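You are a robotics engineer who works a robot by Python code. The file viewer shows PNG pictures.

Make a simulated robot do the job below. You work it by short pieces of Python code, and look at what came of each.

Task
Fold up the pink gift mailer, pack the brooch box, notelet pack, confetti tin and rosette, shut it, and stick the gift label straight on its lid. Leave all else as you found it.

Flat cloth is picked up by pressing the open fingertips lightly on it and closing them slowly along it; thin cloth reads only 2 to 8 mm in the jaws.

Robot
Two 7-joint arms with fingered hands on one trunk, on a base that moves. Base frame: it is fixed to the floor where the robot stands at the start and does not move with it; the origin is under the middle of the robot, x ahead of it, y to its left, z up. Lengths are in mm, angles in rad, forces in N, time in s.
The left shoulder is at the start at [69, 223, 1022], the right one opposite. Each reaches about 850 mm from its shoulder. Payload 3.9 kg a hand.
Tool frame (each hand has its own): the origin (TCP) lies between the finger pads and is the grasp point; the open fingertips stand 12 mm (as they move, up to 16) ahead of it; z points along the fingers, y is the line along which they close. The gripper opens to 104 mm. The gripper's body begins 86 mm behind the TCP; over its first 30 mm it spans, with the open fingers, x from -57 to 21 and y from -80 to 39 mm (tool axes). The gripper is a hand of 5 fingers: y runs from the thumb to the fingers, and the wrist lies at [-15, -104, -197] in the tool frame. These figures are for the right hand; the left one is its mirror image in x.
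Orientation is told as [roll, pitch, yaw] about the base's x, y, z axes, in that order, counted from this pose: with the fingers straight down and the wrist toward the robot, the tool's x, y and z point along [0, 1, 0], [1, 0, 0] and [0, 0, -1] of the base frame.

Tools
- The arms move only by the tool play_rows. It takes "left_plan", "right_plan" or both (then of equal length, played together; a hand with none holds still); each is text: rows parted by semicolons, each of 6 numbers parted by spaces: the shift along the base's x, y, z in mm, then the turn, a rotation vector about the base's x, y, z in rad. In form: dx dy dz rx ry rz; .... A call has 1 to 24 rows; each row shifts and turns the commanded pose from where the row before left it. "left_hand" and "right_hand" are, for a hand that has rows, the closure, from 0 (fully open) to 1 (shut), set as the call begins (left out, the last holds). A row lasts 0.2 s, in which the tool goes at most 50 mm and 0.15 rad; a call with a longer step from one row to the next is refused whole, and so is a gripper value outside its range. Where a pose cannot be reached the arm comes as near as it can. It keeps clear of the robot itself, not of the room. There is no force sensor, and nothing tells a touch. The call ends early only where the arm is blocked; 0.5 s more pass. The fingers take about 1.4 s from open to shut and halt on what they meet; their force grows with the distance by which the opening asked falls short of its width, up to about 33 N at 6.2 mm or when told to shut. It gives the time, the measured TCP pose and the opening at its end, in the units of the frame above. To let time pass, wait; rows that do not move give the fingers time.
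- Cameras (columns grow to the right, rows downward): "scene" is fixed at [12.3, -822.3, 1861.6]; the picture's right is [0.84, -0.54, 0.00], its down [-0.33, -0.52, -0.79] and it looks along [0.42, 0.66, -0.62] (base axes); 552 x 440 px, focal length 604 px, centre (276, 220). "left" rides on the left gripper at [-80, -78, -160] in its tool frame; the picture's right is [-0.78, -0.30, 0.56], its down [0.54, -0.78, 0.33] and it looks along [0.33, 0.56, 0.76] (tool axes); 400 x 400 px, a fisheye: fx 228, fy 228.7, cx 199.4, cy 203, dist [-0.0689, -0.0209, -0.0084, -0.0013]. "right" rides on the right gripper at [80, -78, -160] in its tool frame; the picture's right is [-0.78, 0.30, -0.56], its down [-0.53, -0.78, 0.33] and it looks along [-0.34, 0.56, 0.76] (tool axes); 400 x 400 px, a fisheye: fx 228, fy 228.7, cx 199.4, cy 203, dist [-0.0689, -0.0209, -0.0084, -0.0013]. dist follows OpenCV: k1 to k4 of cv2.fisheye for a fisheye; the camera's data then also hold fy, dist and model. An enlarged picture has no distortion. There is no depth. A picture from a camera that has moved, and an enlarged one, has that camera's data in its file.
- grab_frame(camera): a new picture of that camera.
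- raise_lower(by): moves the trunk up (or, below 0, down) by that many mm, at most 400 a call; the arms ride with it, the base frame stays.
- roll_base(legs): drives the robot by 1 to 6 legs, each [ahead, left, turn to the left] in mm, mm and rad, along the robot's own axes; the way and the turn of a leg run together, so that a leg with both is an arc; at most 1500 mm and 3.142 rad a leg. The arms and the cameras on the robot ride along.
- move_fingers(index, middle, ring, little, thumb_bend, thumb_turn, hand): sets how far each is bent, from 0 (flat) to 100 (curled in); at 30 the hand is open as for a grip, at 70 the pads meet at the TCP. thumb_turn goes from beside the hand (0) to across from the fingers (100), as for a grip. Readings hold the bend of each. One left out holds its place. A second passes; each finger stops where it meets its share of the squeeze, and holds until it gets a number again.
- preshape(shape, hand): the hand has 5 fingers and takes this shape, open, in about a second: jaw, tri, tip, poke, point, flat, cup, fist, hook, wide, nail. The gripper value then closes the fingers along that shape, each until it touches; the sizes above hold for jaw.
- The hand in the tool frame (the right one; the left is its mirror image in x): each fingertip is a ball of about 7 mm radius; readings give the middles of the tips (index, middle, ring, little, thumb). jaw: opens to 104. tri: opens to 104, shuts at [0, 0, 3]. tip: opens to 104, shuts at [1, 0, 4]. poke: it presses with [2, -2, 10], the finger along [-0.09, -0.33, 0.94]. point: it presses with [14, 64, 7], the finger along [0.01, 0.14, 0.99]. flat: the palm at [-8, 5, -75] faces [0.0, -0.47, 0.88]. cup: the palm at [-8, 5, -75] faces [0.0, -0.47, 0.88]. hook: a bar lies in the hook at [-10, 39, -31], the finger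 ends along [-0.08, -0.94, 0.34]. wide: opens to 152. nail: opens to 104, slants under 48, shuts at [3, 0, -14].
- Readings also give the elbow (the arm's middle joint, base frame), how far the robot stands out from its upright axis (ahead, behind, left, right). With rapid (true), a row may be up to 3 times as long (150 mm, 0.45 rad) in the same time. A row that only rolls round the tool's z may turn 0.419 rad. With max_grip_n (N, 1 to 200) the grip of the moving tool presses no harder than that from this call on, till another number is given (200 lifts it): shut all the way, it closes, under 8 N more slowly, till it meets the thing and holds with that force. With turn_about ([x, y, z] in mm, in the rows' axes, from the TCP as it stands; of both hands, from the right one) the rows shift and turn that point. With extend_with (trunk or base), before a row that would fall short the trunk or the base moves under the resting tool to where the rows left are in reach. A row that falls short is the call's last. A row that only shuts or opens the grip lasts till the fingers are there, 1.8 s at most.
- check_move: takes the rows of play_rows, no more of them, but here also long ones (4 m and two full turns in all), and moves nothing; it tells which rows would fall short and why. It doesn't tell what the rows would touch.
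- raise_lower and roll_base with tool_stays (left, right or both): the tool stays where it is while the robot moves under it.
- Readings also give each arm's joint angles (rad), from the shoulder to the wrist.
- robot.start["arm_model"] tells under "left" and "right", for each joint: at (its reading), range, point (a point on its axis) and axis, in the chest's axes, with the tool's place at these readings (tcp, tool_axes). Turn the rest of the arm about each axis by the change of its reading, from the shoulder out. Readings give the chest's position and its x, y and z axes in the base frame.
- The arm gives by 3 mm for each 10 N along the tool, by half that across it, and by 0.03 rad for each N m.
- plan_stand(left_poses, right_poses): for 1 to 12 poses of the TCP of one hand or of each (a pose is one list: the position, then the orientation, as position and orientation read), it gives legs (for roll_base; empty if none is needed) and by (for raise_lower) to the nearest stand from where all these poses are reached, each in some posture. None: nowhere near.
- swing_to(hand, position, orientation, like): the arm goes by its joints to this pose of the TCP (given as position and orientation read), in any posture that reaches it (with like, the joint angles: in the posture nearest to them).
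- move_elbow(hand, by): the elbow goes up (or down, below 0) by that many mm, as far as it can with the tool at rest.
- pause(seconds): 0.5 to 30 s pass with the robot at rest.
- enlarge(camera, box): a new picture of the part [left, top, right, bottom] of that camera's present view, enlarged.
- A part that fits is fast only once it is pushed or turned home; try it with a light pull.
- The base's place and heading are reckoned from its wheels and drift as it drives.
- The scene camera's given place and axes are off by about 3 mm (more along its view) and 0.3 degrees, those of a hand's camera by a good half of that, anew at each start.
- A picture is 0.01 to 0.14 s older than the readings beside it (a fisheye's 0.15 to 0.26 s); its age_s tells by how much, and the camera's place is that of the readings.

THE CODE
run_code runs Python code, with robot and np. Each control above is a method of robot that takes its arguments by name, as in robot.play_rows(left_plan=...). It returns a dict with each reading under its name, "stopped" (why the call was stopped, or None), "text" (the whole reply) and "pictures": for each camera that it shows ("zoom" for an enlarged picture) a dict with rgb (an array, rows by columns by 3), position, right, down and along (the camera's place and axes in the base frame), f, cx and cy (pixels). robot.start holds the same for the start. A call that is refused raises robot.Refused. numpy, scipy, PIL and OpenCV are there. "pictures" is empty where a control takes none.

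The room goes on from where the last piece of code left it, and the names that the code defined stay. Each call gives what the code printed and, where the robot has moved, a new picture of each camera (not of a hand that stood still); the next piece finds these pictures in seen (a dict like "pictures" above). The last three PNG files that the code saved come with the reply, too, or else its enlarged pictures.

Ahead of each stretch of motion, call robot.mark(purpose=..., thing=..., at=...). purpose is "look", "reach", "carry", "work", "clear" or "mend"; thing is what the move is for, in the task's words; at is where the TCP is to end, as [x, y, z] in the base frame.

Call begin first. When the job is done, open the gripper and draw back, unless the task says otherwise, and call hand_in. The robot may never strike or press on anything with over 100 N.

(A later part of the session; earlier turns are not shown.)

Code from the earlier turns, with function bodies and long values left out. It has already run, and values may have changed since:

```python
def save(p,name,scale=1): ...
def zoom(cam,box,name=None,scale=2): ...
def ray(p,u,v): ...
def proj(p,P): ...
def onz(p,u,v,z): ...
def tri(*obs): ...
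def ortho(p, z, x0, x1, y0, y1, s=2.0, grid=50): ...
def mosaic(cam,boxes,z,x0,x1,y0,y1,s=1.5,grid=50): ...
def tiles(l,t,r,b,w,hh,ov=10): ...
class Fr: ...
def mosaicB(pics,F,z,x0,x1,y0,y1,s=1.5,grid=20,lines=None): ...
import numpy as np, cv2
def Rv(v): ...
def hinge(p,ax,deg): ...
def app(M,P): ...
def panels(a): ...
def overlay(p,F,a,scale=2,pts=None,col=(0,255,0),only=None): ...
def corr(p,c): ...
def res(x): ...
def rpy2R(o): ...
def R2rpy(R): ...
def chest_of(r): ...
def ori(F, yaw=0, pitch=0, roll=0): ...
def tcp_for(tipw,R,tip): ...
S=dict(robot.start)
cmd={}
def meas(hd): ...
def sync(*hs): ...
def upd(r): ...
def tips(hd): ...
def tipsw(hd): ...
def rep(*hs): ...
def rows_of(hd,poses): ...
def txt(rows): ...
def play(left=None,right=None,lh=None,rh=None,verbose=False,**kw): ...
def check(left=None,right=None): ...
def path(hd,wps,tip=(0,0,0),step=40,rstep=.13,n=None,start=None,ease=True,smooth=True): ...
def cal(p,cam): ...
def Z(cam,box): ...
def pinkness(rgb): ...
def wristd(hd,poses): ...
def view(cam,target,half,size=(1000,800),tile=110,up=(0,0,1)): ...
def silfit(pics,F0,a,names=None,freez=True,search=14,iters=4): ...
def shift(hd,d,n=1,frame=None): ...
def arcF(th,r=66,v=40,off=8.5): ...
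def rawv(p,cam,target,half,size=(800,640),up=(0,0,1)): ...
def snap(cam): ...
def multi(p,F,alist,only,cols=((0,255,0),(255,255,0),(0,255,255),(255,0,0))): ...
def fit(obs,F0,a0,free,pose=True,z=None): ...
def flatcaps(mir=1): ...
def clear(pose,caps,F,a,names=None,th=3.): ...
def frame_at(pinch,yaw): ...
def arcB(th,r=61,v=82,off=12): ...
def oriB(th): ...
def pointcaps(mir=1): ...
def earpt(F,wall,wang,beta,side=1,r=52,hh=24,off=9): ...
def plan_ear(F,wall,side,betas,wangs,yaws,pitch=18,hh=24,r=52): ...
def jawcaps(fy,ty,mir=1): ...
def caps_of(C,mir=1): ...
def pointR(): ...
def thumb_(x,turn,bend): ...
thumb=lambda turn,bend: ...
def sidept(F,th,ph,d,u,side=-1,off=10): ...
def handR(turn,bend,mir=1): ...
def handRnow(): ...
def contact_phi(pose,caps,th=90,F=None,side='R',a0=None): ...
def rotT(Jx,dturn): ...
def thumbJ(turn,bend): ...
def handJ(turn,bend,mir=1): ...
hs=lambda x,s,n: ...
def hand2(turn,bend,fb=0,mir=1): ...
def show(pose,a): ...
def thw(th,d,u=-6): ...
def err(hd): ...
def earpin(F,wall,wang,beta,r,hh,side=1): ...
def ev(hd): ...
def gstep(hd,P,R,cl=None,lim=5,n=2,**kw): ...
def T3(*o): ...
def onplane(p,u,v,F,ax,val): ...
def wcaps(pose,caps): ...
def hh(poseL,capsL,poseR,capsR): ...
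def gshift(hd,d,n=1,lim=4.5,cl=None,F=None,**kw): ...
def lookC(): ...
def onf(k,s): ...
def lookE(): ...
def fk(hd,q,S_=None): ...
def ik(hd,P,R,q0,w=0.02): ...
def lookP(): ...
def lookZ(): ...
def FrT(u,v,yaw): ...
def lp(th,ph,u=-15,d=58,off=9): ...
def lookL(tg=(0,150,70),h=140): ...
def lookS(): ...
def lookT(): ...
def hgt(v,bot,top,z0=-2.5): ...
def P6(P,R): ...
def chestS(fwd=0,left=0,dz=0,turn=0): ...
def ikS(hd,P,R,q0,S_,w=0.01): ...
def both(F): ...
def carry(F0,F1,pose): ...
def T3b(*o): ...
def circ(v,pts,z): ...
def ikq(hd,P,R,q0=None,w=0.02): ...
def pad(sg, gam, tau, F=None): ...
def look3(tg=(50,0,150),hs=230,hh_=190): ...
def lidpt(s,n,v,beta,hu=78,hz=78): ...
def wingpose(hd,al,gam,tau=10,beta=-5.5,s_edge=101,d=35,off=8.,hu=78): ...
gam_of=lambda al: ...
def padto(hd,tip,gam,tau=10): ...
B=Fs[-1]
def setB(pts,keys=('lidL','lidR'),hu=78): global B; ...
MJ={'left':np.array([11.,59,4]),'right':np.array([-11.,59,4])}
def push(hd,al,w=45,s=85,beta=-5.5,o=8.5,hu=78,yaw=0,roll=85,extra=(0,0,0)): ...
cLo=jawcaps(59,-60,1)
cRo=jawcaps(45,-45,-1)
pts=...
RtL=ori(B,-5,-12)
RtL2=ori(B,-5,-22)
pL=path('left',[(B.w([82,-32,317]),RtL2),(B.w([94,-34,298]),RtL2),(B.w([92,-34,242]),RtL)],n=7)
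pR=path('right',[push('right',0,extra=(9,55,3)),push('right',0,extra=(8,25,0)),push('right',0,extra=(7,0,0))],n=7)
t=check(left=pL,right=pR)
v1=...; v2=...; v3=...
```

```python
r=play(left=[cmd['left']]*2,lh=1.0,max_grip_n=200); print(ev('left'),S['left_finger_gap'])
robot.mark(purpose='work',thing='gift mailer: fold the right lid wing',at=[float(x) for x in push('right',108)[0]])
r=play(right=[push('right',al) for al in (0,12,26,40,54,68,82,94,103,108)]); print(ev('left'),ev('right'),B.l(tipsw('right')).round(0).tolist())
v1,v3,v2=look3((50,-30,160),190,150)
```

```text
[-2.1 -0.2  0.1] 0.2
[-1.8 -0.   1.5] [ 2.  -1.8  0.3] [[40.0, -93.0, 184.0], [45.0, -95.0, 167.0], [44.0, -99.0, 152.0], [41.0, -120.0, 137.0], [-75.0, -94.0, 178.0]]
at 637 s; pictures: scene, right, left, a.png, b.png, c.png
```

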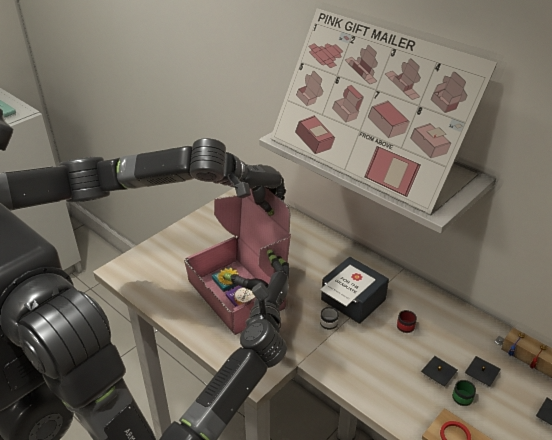

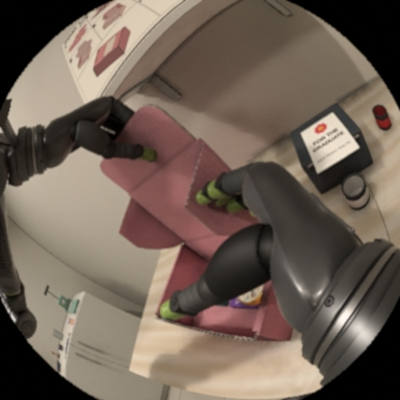

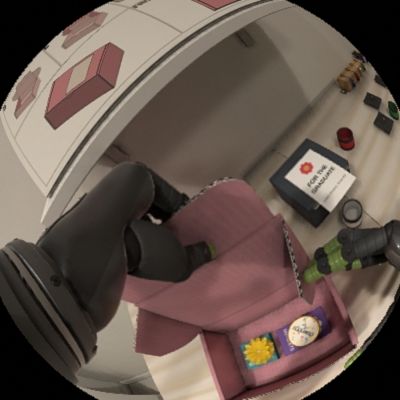

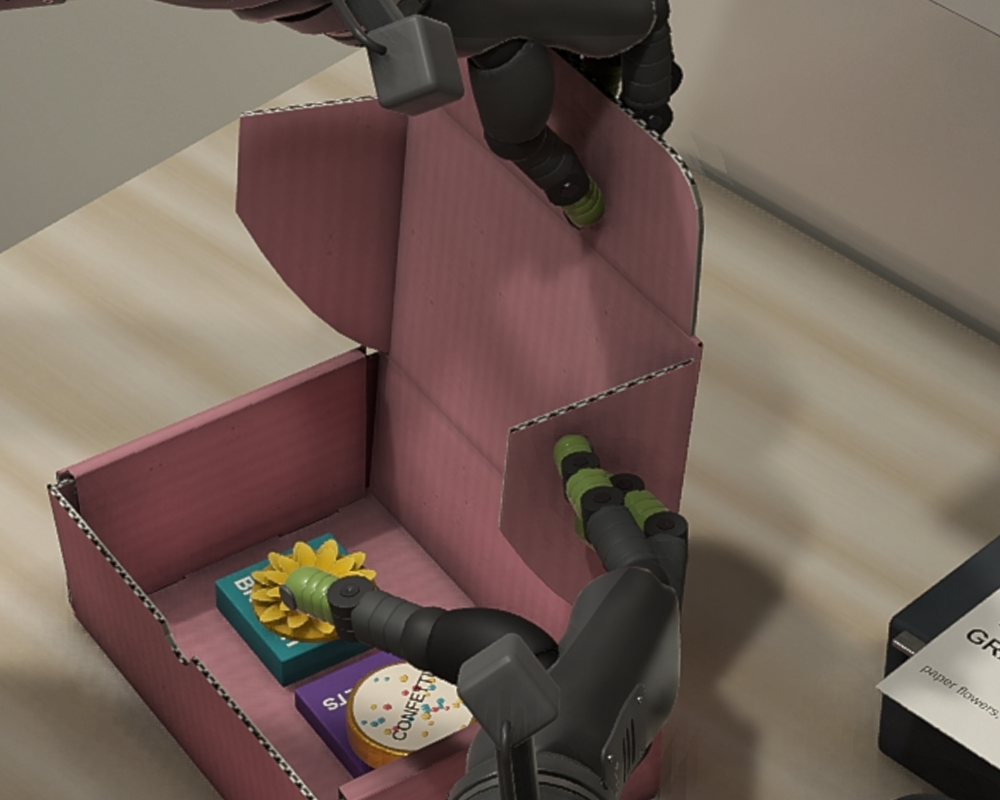

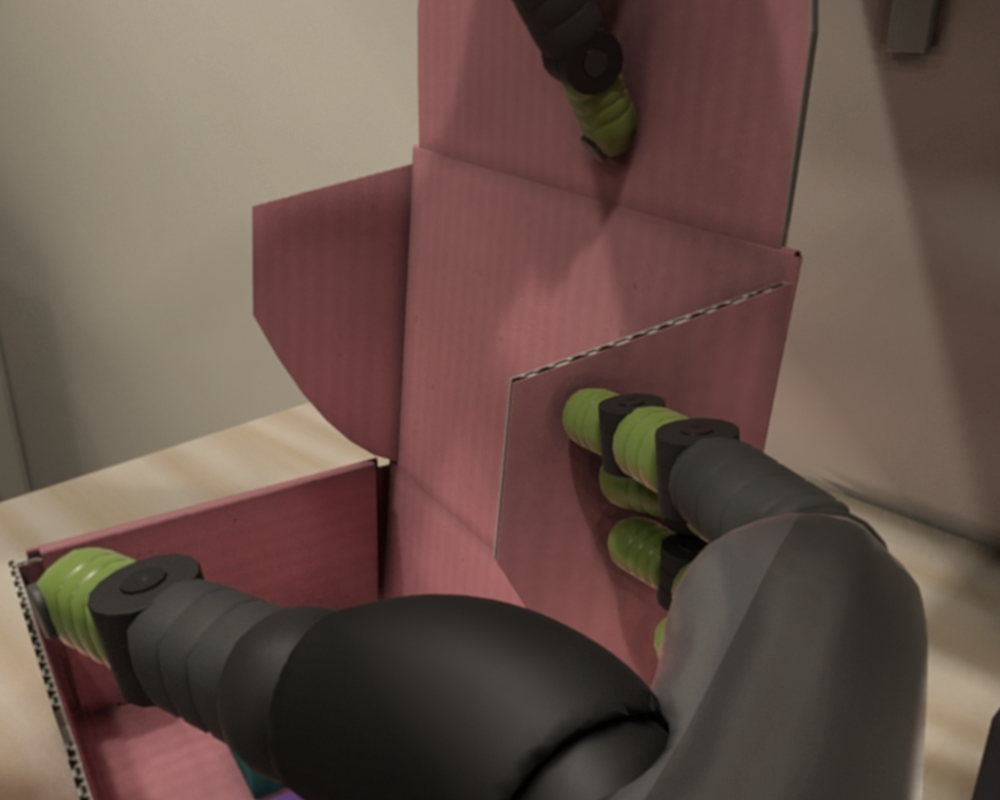

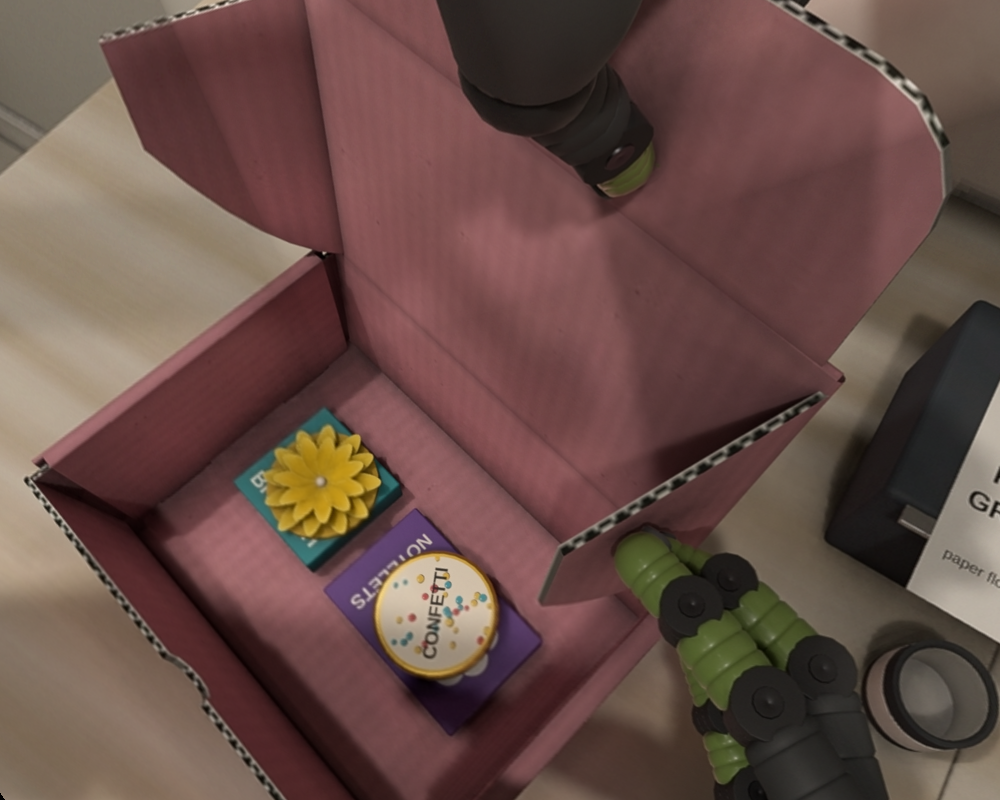

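```python
robot.mark(purpose='reach',thing='gift mailer: hold both lid wings in',at=[float(x) for x in push('left',45)[0]])
r=play(right=path('right',[push('right',75,extra=(0,-2,0)),push('right',50,extra=(-2,9,0))],n=3))
r=play(left=[cmd['left']]*2,lh=0.62); print(S['left_finger_gap'])
pL=path('left',[(B.w([92,-34,303]),RtL2),(B.w([62,15,325]),ori(B,-4,-20,-10)),(B.w([0,160,280]),ori(B,0,-8,-55)),push('left',45,extra=(-2,42,8))],step=46,rstep=0.145)
print(len(pL),[B.l(P).round(0).tolist() for P,R in pL]); t=check(left=pL)
if 'every row' in t['text'] and S['left_finger_gap']>30:
    r=play(left=pL[:6]); r=play(left=pL[6:],lh=0.0); rep('left','right')
    v1,v3,v2=look3((40,0,150),220,170)
```

```text
39.9
14 [[92.0, -34.0, 268.0], [92.0, -34.0, 304.0], [71.0, -0.0, 323.0], [53.0, 33.0, 324.0], [39.0, 63.0, 321.0], [25.0, 92.0, 315.0], [14.0, 118.0, 306.0], [5.0, 140.0, 296.0], [1.0, 156.0, 285.0], [-0.0, 164.0, 272.0], [-0.0, 172.0, 253.0], [-0.0, 177.0, 228.0], [-1.0, 180.0, 199.0], [-1.0, 181.0, 184.0]]
every row is in reach
left fingertips at the last pose, as now bent (base frame): [[512.0, 308.0, 973.0], [512.0, 309.0, 956.0], [511.0, 315.0, 940.0], [512.0, 328.0, 926.0], [457.0, 306.0, 967.0]]
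left TCP(T) [ 70.5 155.6 186.1] err [-3.4  3.3  0.7] rot mrad [-0.9  3.2  3.1] gap 97.9 q [0.55, 0.45, -0.24, 1.16, 1.97, -1.1, 0.06] elbow [-295.6  364.9  187.6]
    tips(T) [[125.8, 141.2, 191.9], [128.9, 140.4, 175.2], [129.2, 147.3, 158.1], [130.8, 166.8, 144.6], [11.0, 165.0, 186.1]] bend [31.0, 30.0, 30.0, 31.0, 34.0, 97.0]
right TCP(T) [   6.5 -170.4  179.6] err [-0.1 -3.4  1.9] rot mrad [-2.1  2.5 -1.9] gap 102.4 q [0.05, 0.34, 0.09, 1.78, 1.55, -0.8, 0.39] elbow [-430.1 -329.   124.8]
    tips(T) [[64.6, -178.4, 185.2], [65.0, -178.9, 168.1], [64.9, -184.6, 152.8], [57.7, -204.0, 137.8], [-51.4, -156.3, 178.6]] bend [31.0, 30.0, 30.0, 30.0, 30.0, 97.0]
at 661 s; pictures: scene, right, left, a.png, b.png, c.png
```

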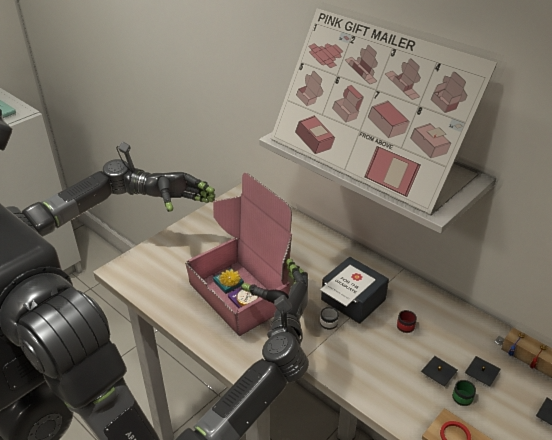

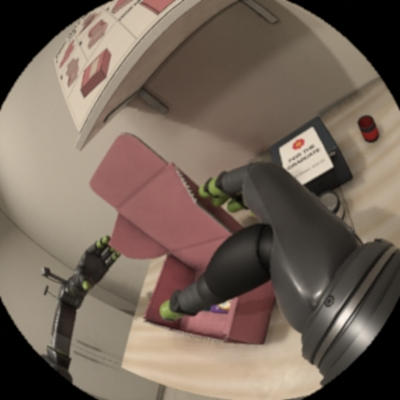

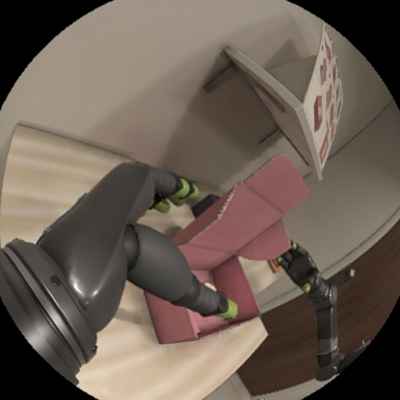

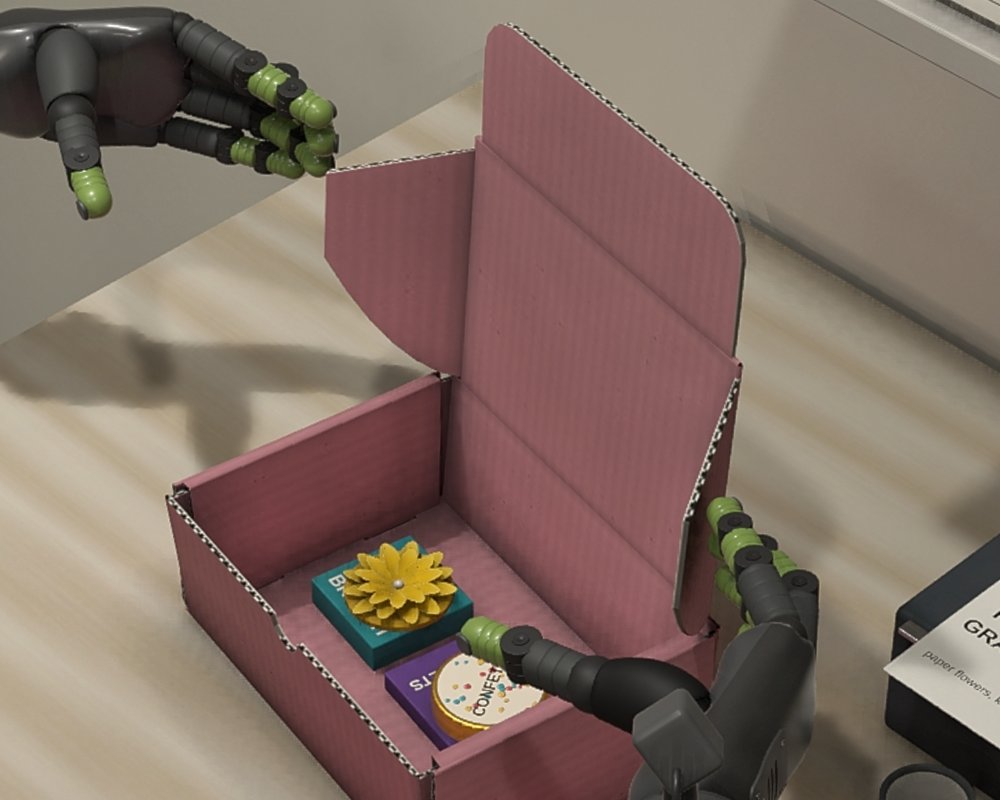

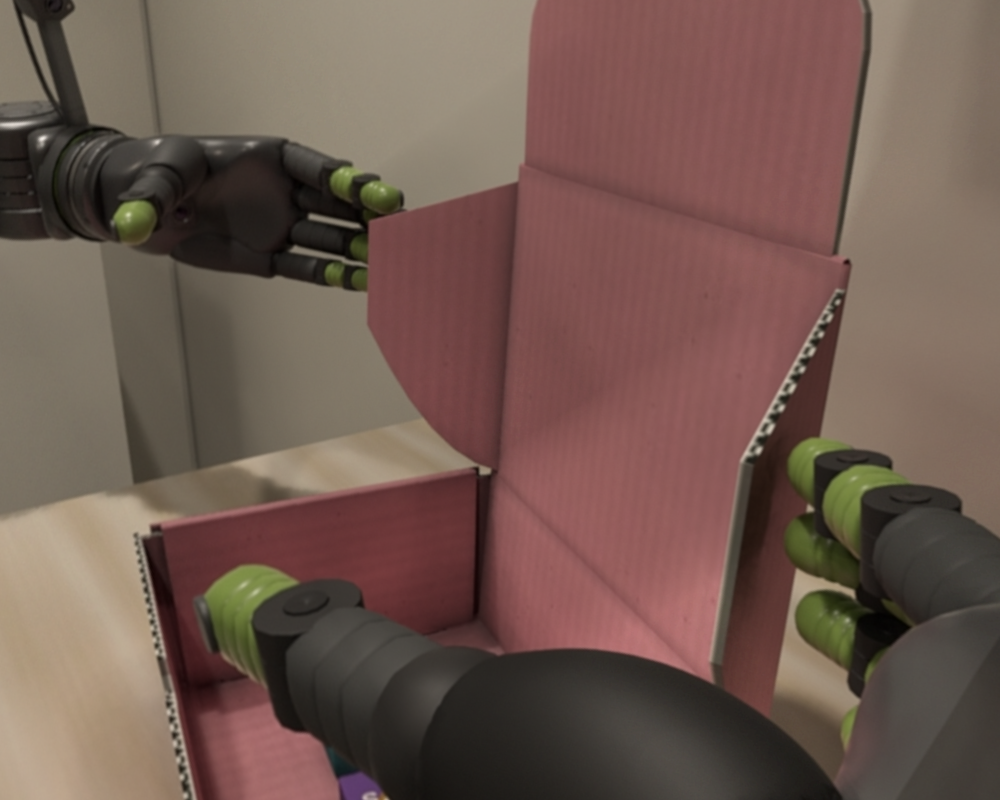

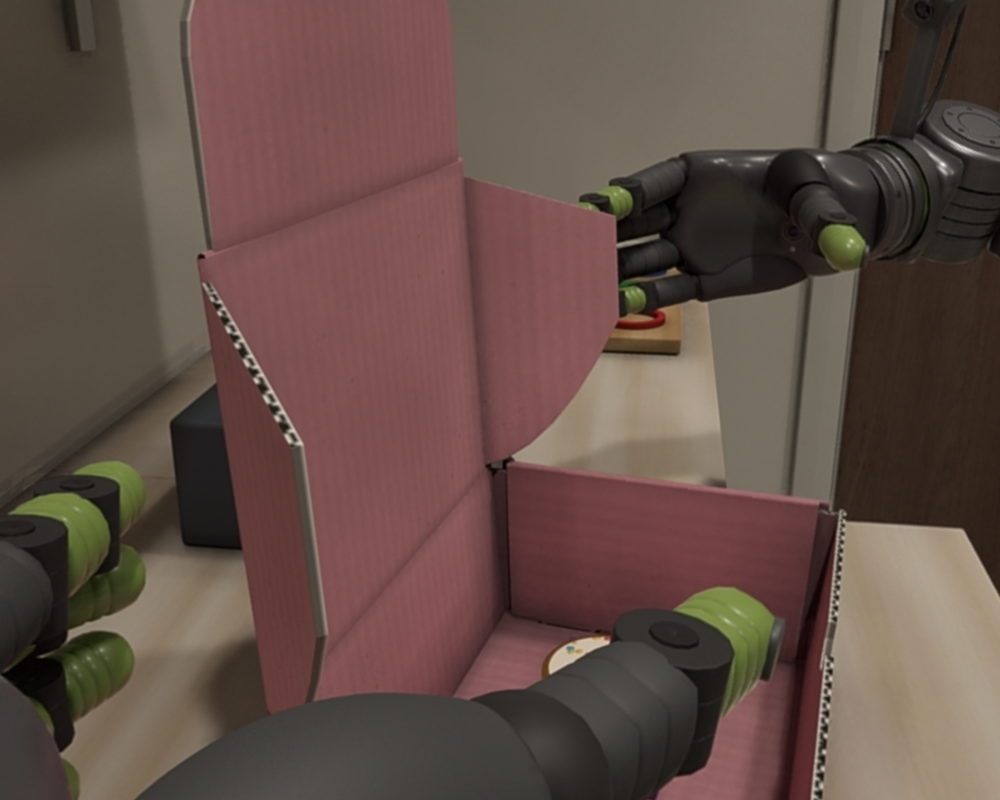

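```python
pts=dict(Lw=T3((v1,327,171),(v3,369,220),(v2,295,443)),Rw=T3((v1,686,518),(v3,747,461),(v2,616,215)),lidR=T3((v1,740,364),(v3,848,261),(v2,460,158)),lidL=T3((v1,478,135),(v3,520,165),(v2,201,256)),bL=T3((v1,459,376),(v3,495,470)),bR=T3((v1,707,622),(v2,488,465)),fL=T3((v1,167,496),(v3,137,535)),fR=T3((v1,421,777),(v2,842,512)),oR=T3((v1,435,771),(v2,826,503)),oL=T3((v1,174,485),(v3,151,525)))
print({k:v[1].max() for k,v in pts.items()}); setB(pts,hu=76.5)
print(B.l(tipsw('left')).round(0).tolist(),B.l(tipsw('right')).round(0).tolist())
```

```text
{'Lw': np.float64(1.5), 'Rw': np.float64(1.8), 'lidR': np.float64(1.1), 'lidL': np.float64(1.4), 'bL': np.float64(1.2), 'bR': np.float64(0.8), 'fL': np.float64(1.4), 'fR': np.float64(0.4), 'oR': np.float64(0.2), 'oL': np.float64(1.2)}
B [ 41.8 -30.8] -9.8
  Lw [ 35.6 145.7 188. ]
  Rw [  29.4 -138.4  188.7]
  lidR [ 87.1 -97.7 215.8]
  lidL [ 87.1  97.7 215.4]
  bL [ 77.4 101.2  76. ]
  bR [  75.6 -101.    77.8]
  fL [-80.4 105.4  74.8]
  fR [ -79.  -106.3   75.3]
  oR [ -72.8 -108.3   77.4]
  oL [-74.5 109.   76.2]
[[54.0, 184.0, 191.0], [57.0, 183.0, 174.0], [56.0, 190.0, 157.0], [54.0, 210.0, 144.0], [-64.0, 188.0, 185.0]] [[48.0, -142.0, 184.0], [48.0, -142.0, 167.0], [49.0, -148.0, 152.0], [45.0, -168.0, 137.0], [-70.0, -140.0, 178.0]]
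at 661 s; pictures: none, as the robot has not moved
```

```python
robot.mark(purpose='work',thing='gift mailer: hold the wings in and lower the lid',at=[float(x) for x in push('left',100,beta=45)[0]])
kw=dict(w=42,s=86,beta=-4.3,hu=77)
pL=[push('left',46,extra=(-1,18,0),**kw),push('left',47,**kw)]+[push('left',al,**kw) for al in (58,70,82,92,99,102)]
pR=[push('right',53,extra=(-1,5,0),**kw),push('right',54,**kw)]+[push('right',al,**kw) for al in (62,72,83,92,99,102)]
r=play(left=pL,right=pR); print(ev('left'),ev('right'))
print(B.l(tipsw('left')).round(0).tolist(),B.l(tipsw('right')).round(0).tolist())
v1,v3,v2=look3((40,0,150),200,150)
```

```text
[-0.8  1.8  1.1] [ 0.3 -1.4  1.7]
[[39.0, 99.0, 185.0], [40.0, 100.0, 168.0], [40.0, 106.0, 151.0], [37.0, 125.0, 138.0], [-79.0, 101.0, 180.0]] [[41.0, -99.0, 185.0], [41.0, -99.0, 168.0], [42.0, -105.0, 153.0], [39.0, -125.0, 138.0], [-77.0, -99.0, 179.0]]
at 683 s; pictures: scene, right, left, a.png, b.png, c.png
```

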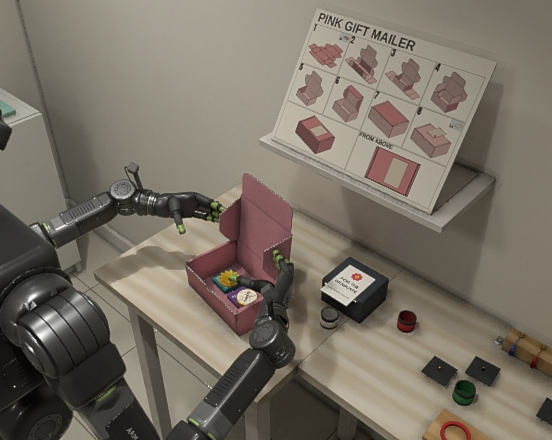

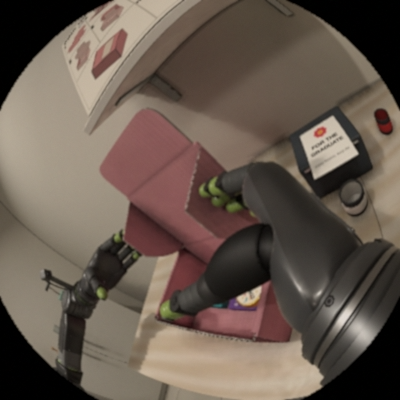

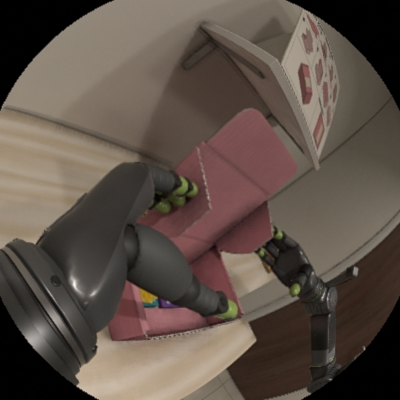

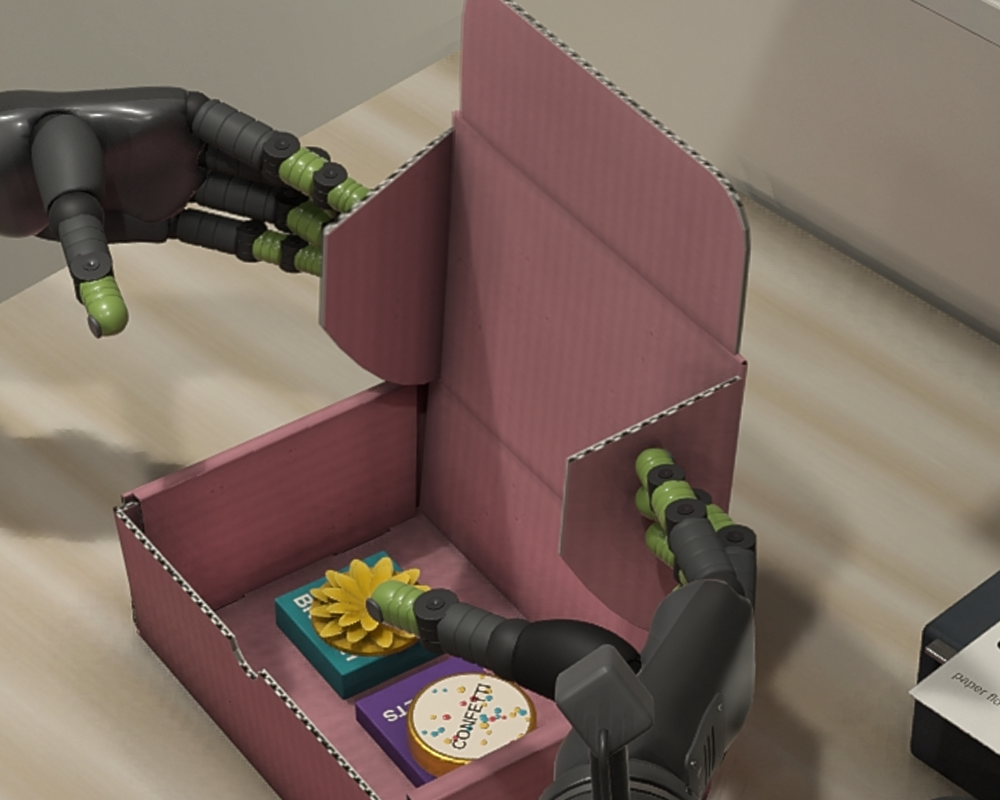

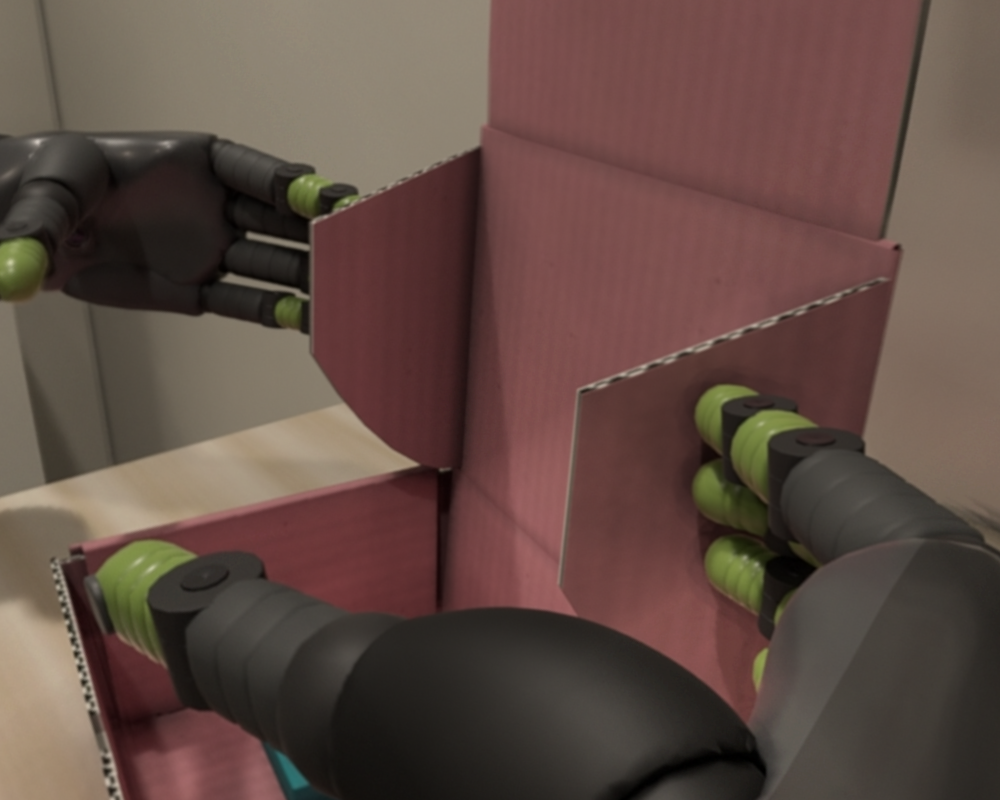

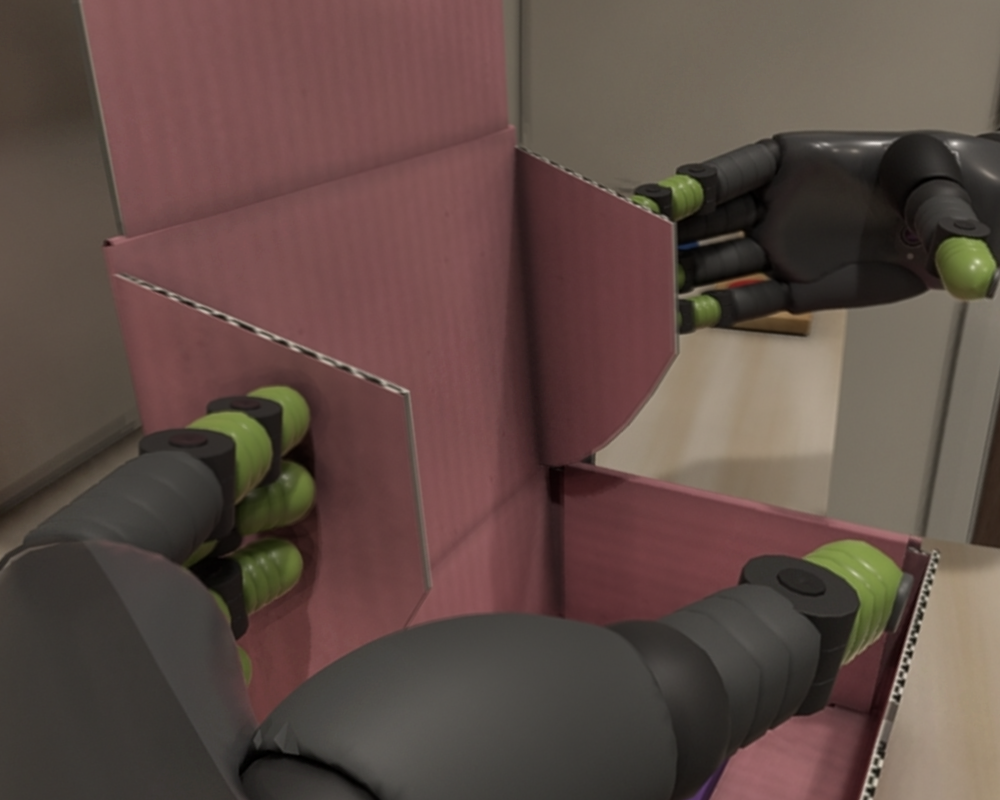

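```python
pts=dict(Lw=T3((v1,326,229),(v3,312,222),(v2,408,392)),Rw=T3((v1,568,459),(v3,580,391),(v2,674,222)),lidR=T3((v1,744,360),(v3,899,246),(v2,513,126)),lidL=T3((v1,455,112),(v3,483,126),(v2,107,242)),fL=T3((v1,115,509),(v3,54,559)),fR=(onplane(v2,936,552,B,2,75.3),0),oL=T3((v1,122,497),(v3,69,549)))
for k,v in pts.items(): print(k,v)
if abs(pts['Lw'][0][1])<94 and abs(pts['Rw'][0][1])<94:
    kw=dict(w=42,s=86,hu=76)
    bs=(0,7,15,23)
    r=play(left=[push('left',102,beta=b,**kw) for b in bs],right=[push('right',102,beta=b,**kw) for b in bs]); print(ev('left'),ev('right'))
    print(B.l(tipsw('left')).round(0).tolist(),B.l(tipsw('right')).round(0).tolist())
    v1,v3,v2=look3((20,0,130),200,150)
```

```text
Lw (array([ 14.4,  88.3, 189.6]), array([1.5, 1.2, 0.5]))
Rw (array([ 16.2, -81. , 188.8]), array([0.7, 1.5, 1.3]))
lidR (array([ 86.6, -96.7, 214.6]), array([1.3, 1.4, 0.4]))
lidL (array([ 84.9,  97.9, 214.8]), array([0.2, 0.2, 0.1]))
fL (array([-84.2, 103.3,  76. ]), array([1.5, 1.5]))
fR (array([ -80.8, -106.5,   75.3]), 0)
oL (array([-78.5, 107.6,  76.3]), array([1.6, 1.6]))
[-1.9  1.5  1.4] [ 0.8 -1.9 -0.7]
[[-0.0, 98.0, 159.0], [1.0, 99.0, 141.0], [1.0, 105.0, 125.0], [-1.0, 124.0, 112.0], [-118.0, 101.0, 154.0]] [[3.0, -98.0, 156.0], [4.0, -99.0, 139.0], [5.0, -105.0, 124.0], [2.0, -125.0, 109.0], [-114.0, -100.0, 150.0]]
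at 703 s; pictures: scene, right, left, a.png, b.png, c.png
```

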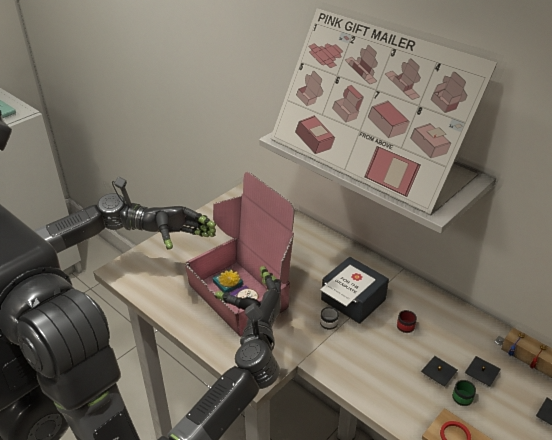

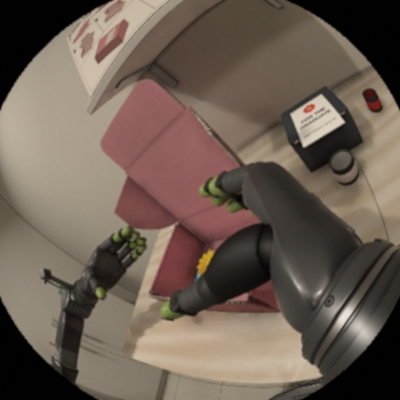

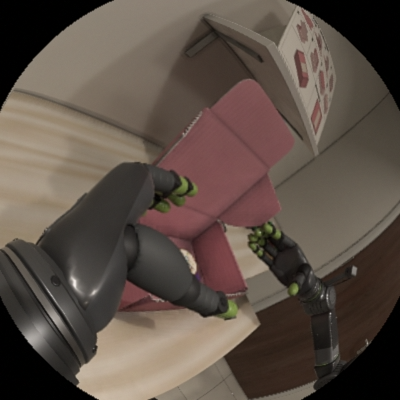

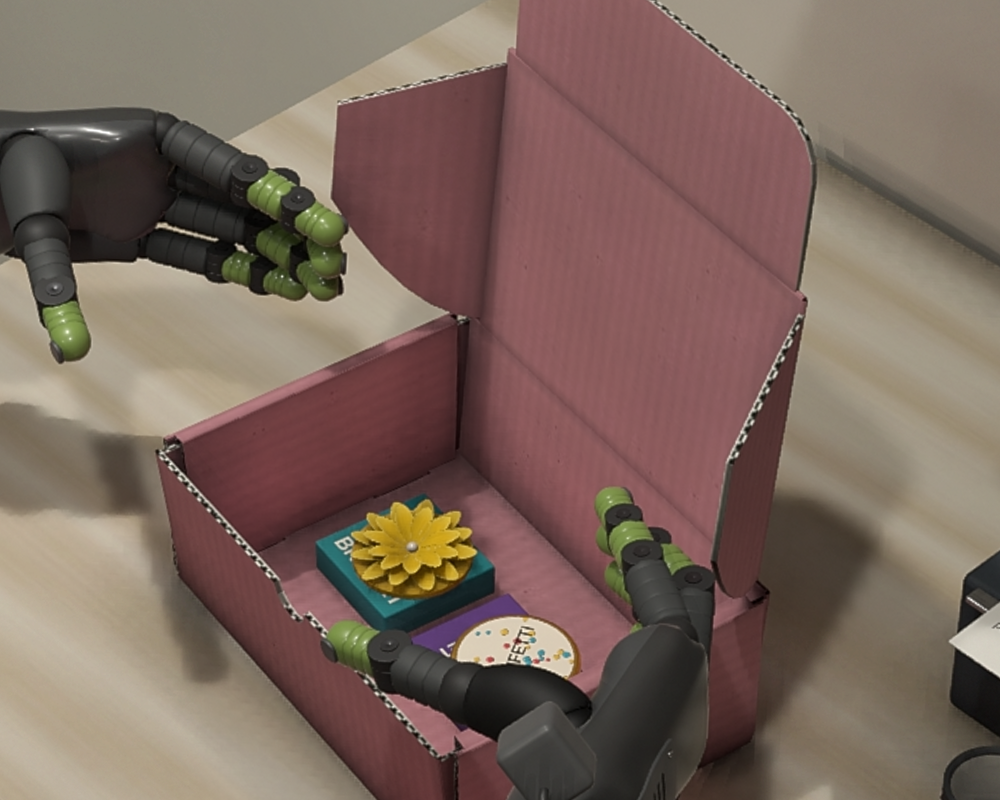

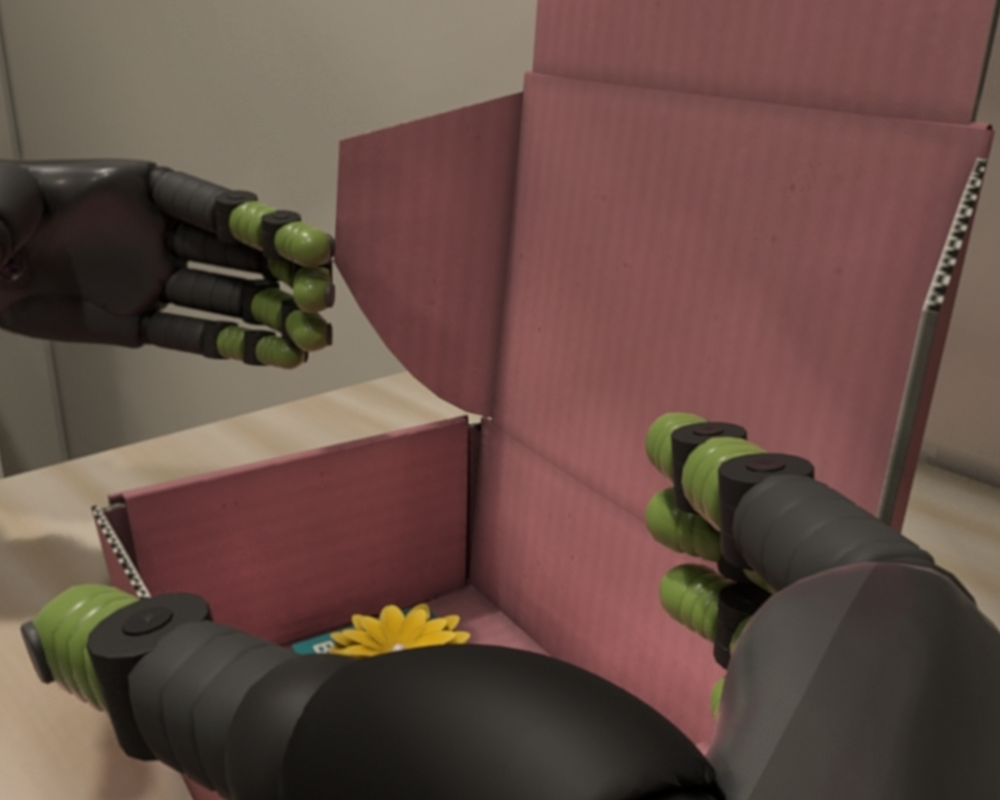

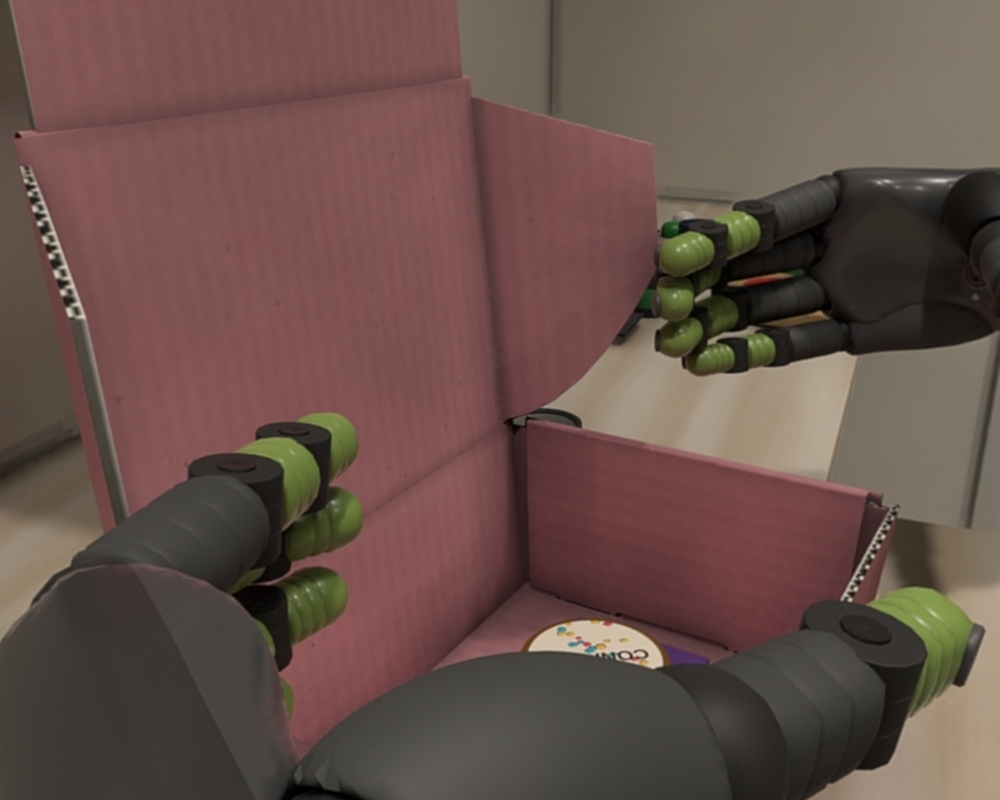

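```python
pts=dict(Lw=T3((v1,338,102),(v3,341,141),(v2,78,318)),Rw=T3((v1,730,462),(v3,930,308),(v2,653,143)),lidR=T3((v1,804,298),(v3,991,125),(v2,469,76)),lidL=T3((v1,510,47),(v3,526,72),(v2,17,133)),bL=T3((v1,476,319),(v3,491,419)),bR=T3((v1,757,584),(v2,506,421)),fL=T3((v1,158,453),(v3,94,508)),fR=T3((v1,441,758),(v2,897,506)),oR=T3((v1,457,751),(v2,882,494)),oL=T3((v1,165,440),(v3,110,497)))
print({k:v[1].max() for k,v in pts.items()}); setB(pts,hu=76.5)
def wp_(beta,n=38,v=95.5,s=100,rel=44,hu=77):
    R=ori(B,-90,0,rel+beta); return B.w(lidpt(s,n,v,beta,hu,77))-R@np.array([0,0,3.]),R
ang=lambda al,be,alR=None: dict(front=84,back=85,lid=be+5,efL=89,ebL=89,efR=89,ebR=89,sL=90,iL=180,sR=90,iR=180,wL=al,wR=alR or al)
print(clear(wp_(-4.3,n=34),jawcaps(59,-60,1),B,ang(47,-4.3),names=['lid','tuck','wL','sL','front']))
for be in (-4.3,20,48): print(be,clear(wp_(be),jawcaps(8,-8,1),B,ang(94,be),names=['lid','tuck','sL','front']),hh(wp_(be),jawcaps(59,-60,1),push('right',100,beta=be,w=42,s=86),jawcaps(59,-60,-1))[0])
Pg,Rg=wp_(-4.3,n=34,v=99)
pL=path('left',[(B.w([-60,135,200]),ori(B,-30,0,-45)),(B.w([-35,110,235]),ori(B,-75,0,15)),(Pg-Rg[:,2]*62,Rg)],step=44,rstep=0.145)
kw=dict(w=42,s=86,beta=-4.3,hu=77)
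pR=path('right',[(cmd['right'][0]+B.R@np.array([-3,-50,5]),cmd['right'][1]),push('right',55,extra=(0,22,0),**kw),push('right',55,extra=(0,5,0),**kw)],n=len(pL))
print(len(pL),wristd('left',pL)); print([min(v[0] for k,v in clear(p,jawcaps(59,-60,1),B,ang(47,-4.3),names=['lid','tuck','wL','sL']).items() if k!='table') for p in pL])
print([clear(p,jawcaps(59,-60,-1),B,ang(47,-4.3,55),names=['wR'])['wR'][0] for p in pR])
t=check(left=pL+[(Pg,Rg)]+[wp_(b) for b in (0,12,24,36,48)],right=pR)
```

```text
{'Lw': np.float64(1.0), 'Rw': np.float64(0.9), 'lidR': np.float64(1.2), 'lidL': np.float64(1.0), 'bL': np.float64(0.6), 'bR': np.float64(0.2), 'fL': np.float64(0.3), 'fR': np.float64(0.8), 'oR': np.float64(0.7), 'oL': np.float64(0.2)}
B [ 41.3 -31.1] -9.0
  Lw [ 31.4 135.  189.8]
  Rw [  31.1 -133.3  190.3]
  lidR [ 92.1 -97.8 215.4]
  lidL [ 92.1  97.8 215.1]
  bL [76.6 99.7 76.8]
  bR [ 76.4 -99.6  76.5]
  fL [-82.  102.4  77. ]
  fR [ -79.8 -105.5   74.6]
  oR [ -73.9 -107.7   76.9]
  oL [-75.5 107.6  77.2]
{'front': (150, 2), 'lid': (9, 6), 'tuck': (9, 8), 'wL': (0, 0), 'sL': (101, 0), 'table': 171}
-4.3 {'front': (147, 2), 'lid': (13, 6), 'tuck': (13, 8), 'sL': (90, 2), 'table': 172} 120.3
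20 {'front': (92, 3), 'lid': (13, 6), 'tuck': (13, 8), 'sL': (68, 2), 'table': 137} 120.8
48 {'front': (18, 3), 'lid': (13, 6), 'tuck': (13, 8), 'sL': (22, 1), 'table': 9} 121.4
20 [489, 490, 491, 493, 495, 496, 496, 492, 487, 481, 476, 470, 463, 457, 451, 444, 436, 434, 437, 439]
[16, 15, 15, 15, 14, 14, 12, 16, 25, 35, 45, 55, 63, 65, 66, 67, 66, 61, 46, 39]
[15, 17, 19, 20, 21, 22, 22, 23, 21, 16, 11, 6, 5, 8, 12, 15, 16, 13, 6, 2]
every row is in reach
left fingertips at the last pose, as now bent (base frame): [[475.0, 159.0, 893.0], [475.0, 159.0, 910.0], [471.0, 159.0, 927.0], [451.0, 159.0, 941.0], [460.0, 277.0, 898.0]]
right fingertips at the last pose, as now bent (base frame): [[570.0, -4.0, 966.0], [571.0, -5.0, 949.0], [572.0, -10.0, 934.0], [572.0, -30.0, 919.0], [453.0, -18.0, 960.0]]
at 705 s; pictures: scene
```

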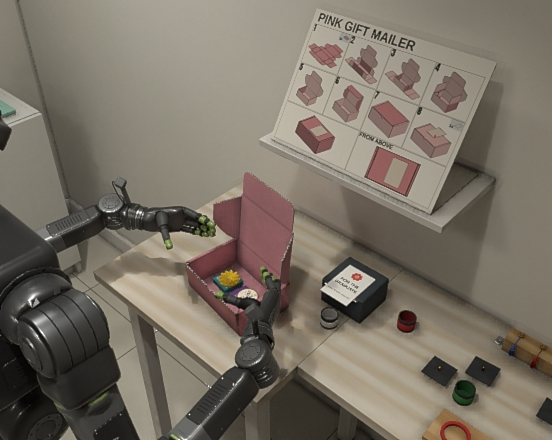

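```python
b0=-6.4
Pg,Rg=wp_(b0,n=39,v=98)
robot.mark(purpose='mend',thing='gift mailer: take the lid wings again',at=[float(x) for x in Pg])
pL=path('left',[(B.w([-60,135,200]),ori(B,-30,0,-45)),(B.w([-35,110,235]),ori(B,-75,0,15)),(Pg-Rg[:,2]*60,Rg),(Pg,Rg)],step=44,rstep=0.145)
kw=dict(w=42,s=86,beta=b0,hu=77)
pR=path('right',[(cmd['right'][0]+B.R@np.array([-3,-56,5]),cmd['right'][1]),push('right',57,extra=(0,26,0),**kw),push('right',57,extra=(0,5,0),**kw)],n=len(pL))
print(len(pL),[min(v[0] for k,v in clear(p,jawcaps(59,-60,1),B,ang(57,b0),names=['lid','tuck','wL','sL']).items() if k!='table') for p in pL])
print([clear(p,jawcaps(59,-60,-1),B,ang(57,b0,58),names=['wR'])['wR'][0] for p in pR])
t=check(left=pL,right=pR)
if 'every row' in t['text']:
    r=play(left=pL,right=pR); print(ev('left'),ev('right'))
    print(B.l(tipsw('left')).round(0).tolist(),B.l(tipsw('right')).round(0).tolist())
    v1,v3,v2=look3((40,30,160),200,150)
```

```text
21 [12, 13, 14, 15, 15, 15, 12, 12, 19, 30, 41, 53, 63, 72, 73, 74, 72, 56, 40, 16, 11]
[16, 18, 19, 21, 22, 24, 26, 27, 27, 24, 19, 15, 13, 13, 16, 20, 21, 20, 14, 7, 3]
every row is in reach
left fingertips at the last pose, as now bent (base frame): [[541.0, 169.0, 960.0], [555.0, 170.0, 970.0], [566.0, 171.0, 983.0], [566.0, 173.0, 1007.0], [532.0, 287.0, 965.0]]
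right fingertips at the last pose, as now bent (base frame): [[572.0, -3.0, 967.0], [573.0, -3.0, 950.0], [575.0, -8.0, 934.0], [574.0, -29.0, 920.0], [455.0, -17.0, 961.0]]
[ 0.   1.2 -0.1] [-0.3 -0.9 -0.1]
[[44.0, 41.0, 177.0], [59.0, 40.0, 187.0], [69.0, 40.0, 201.0], [70.0, 42.0, 224.0], [48.0, 159.0, 182.0]] [[56.0, -133.0, 183.0], [56.0, -134.0, 166.0], [57.0, -139.0, 151.0], [54.0, -160.0, 136.0], [-62.0, -135.0, 177.0]]
at 732 s; pictures: scene, right, left, a.png, b.png, c.png
```

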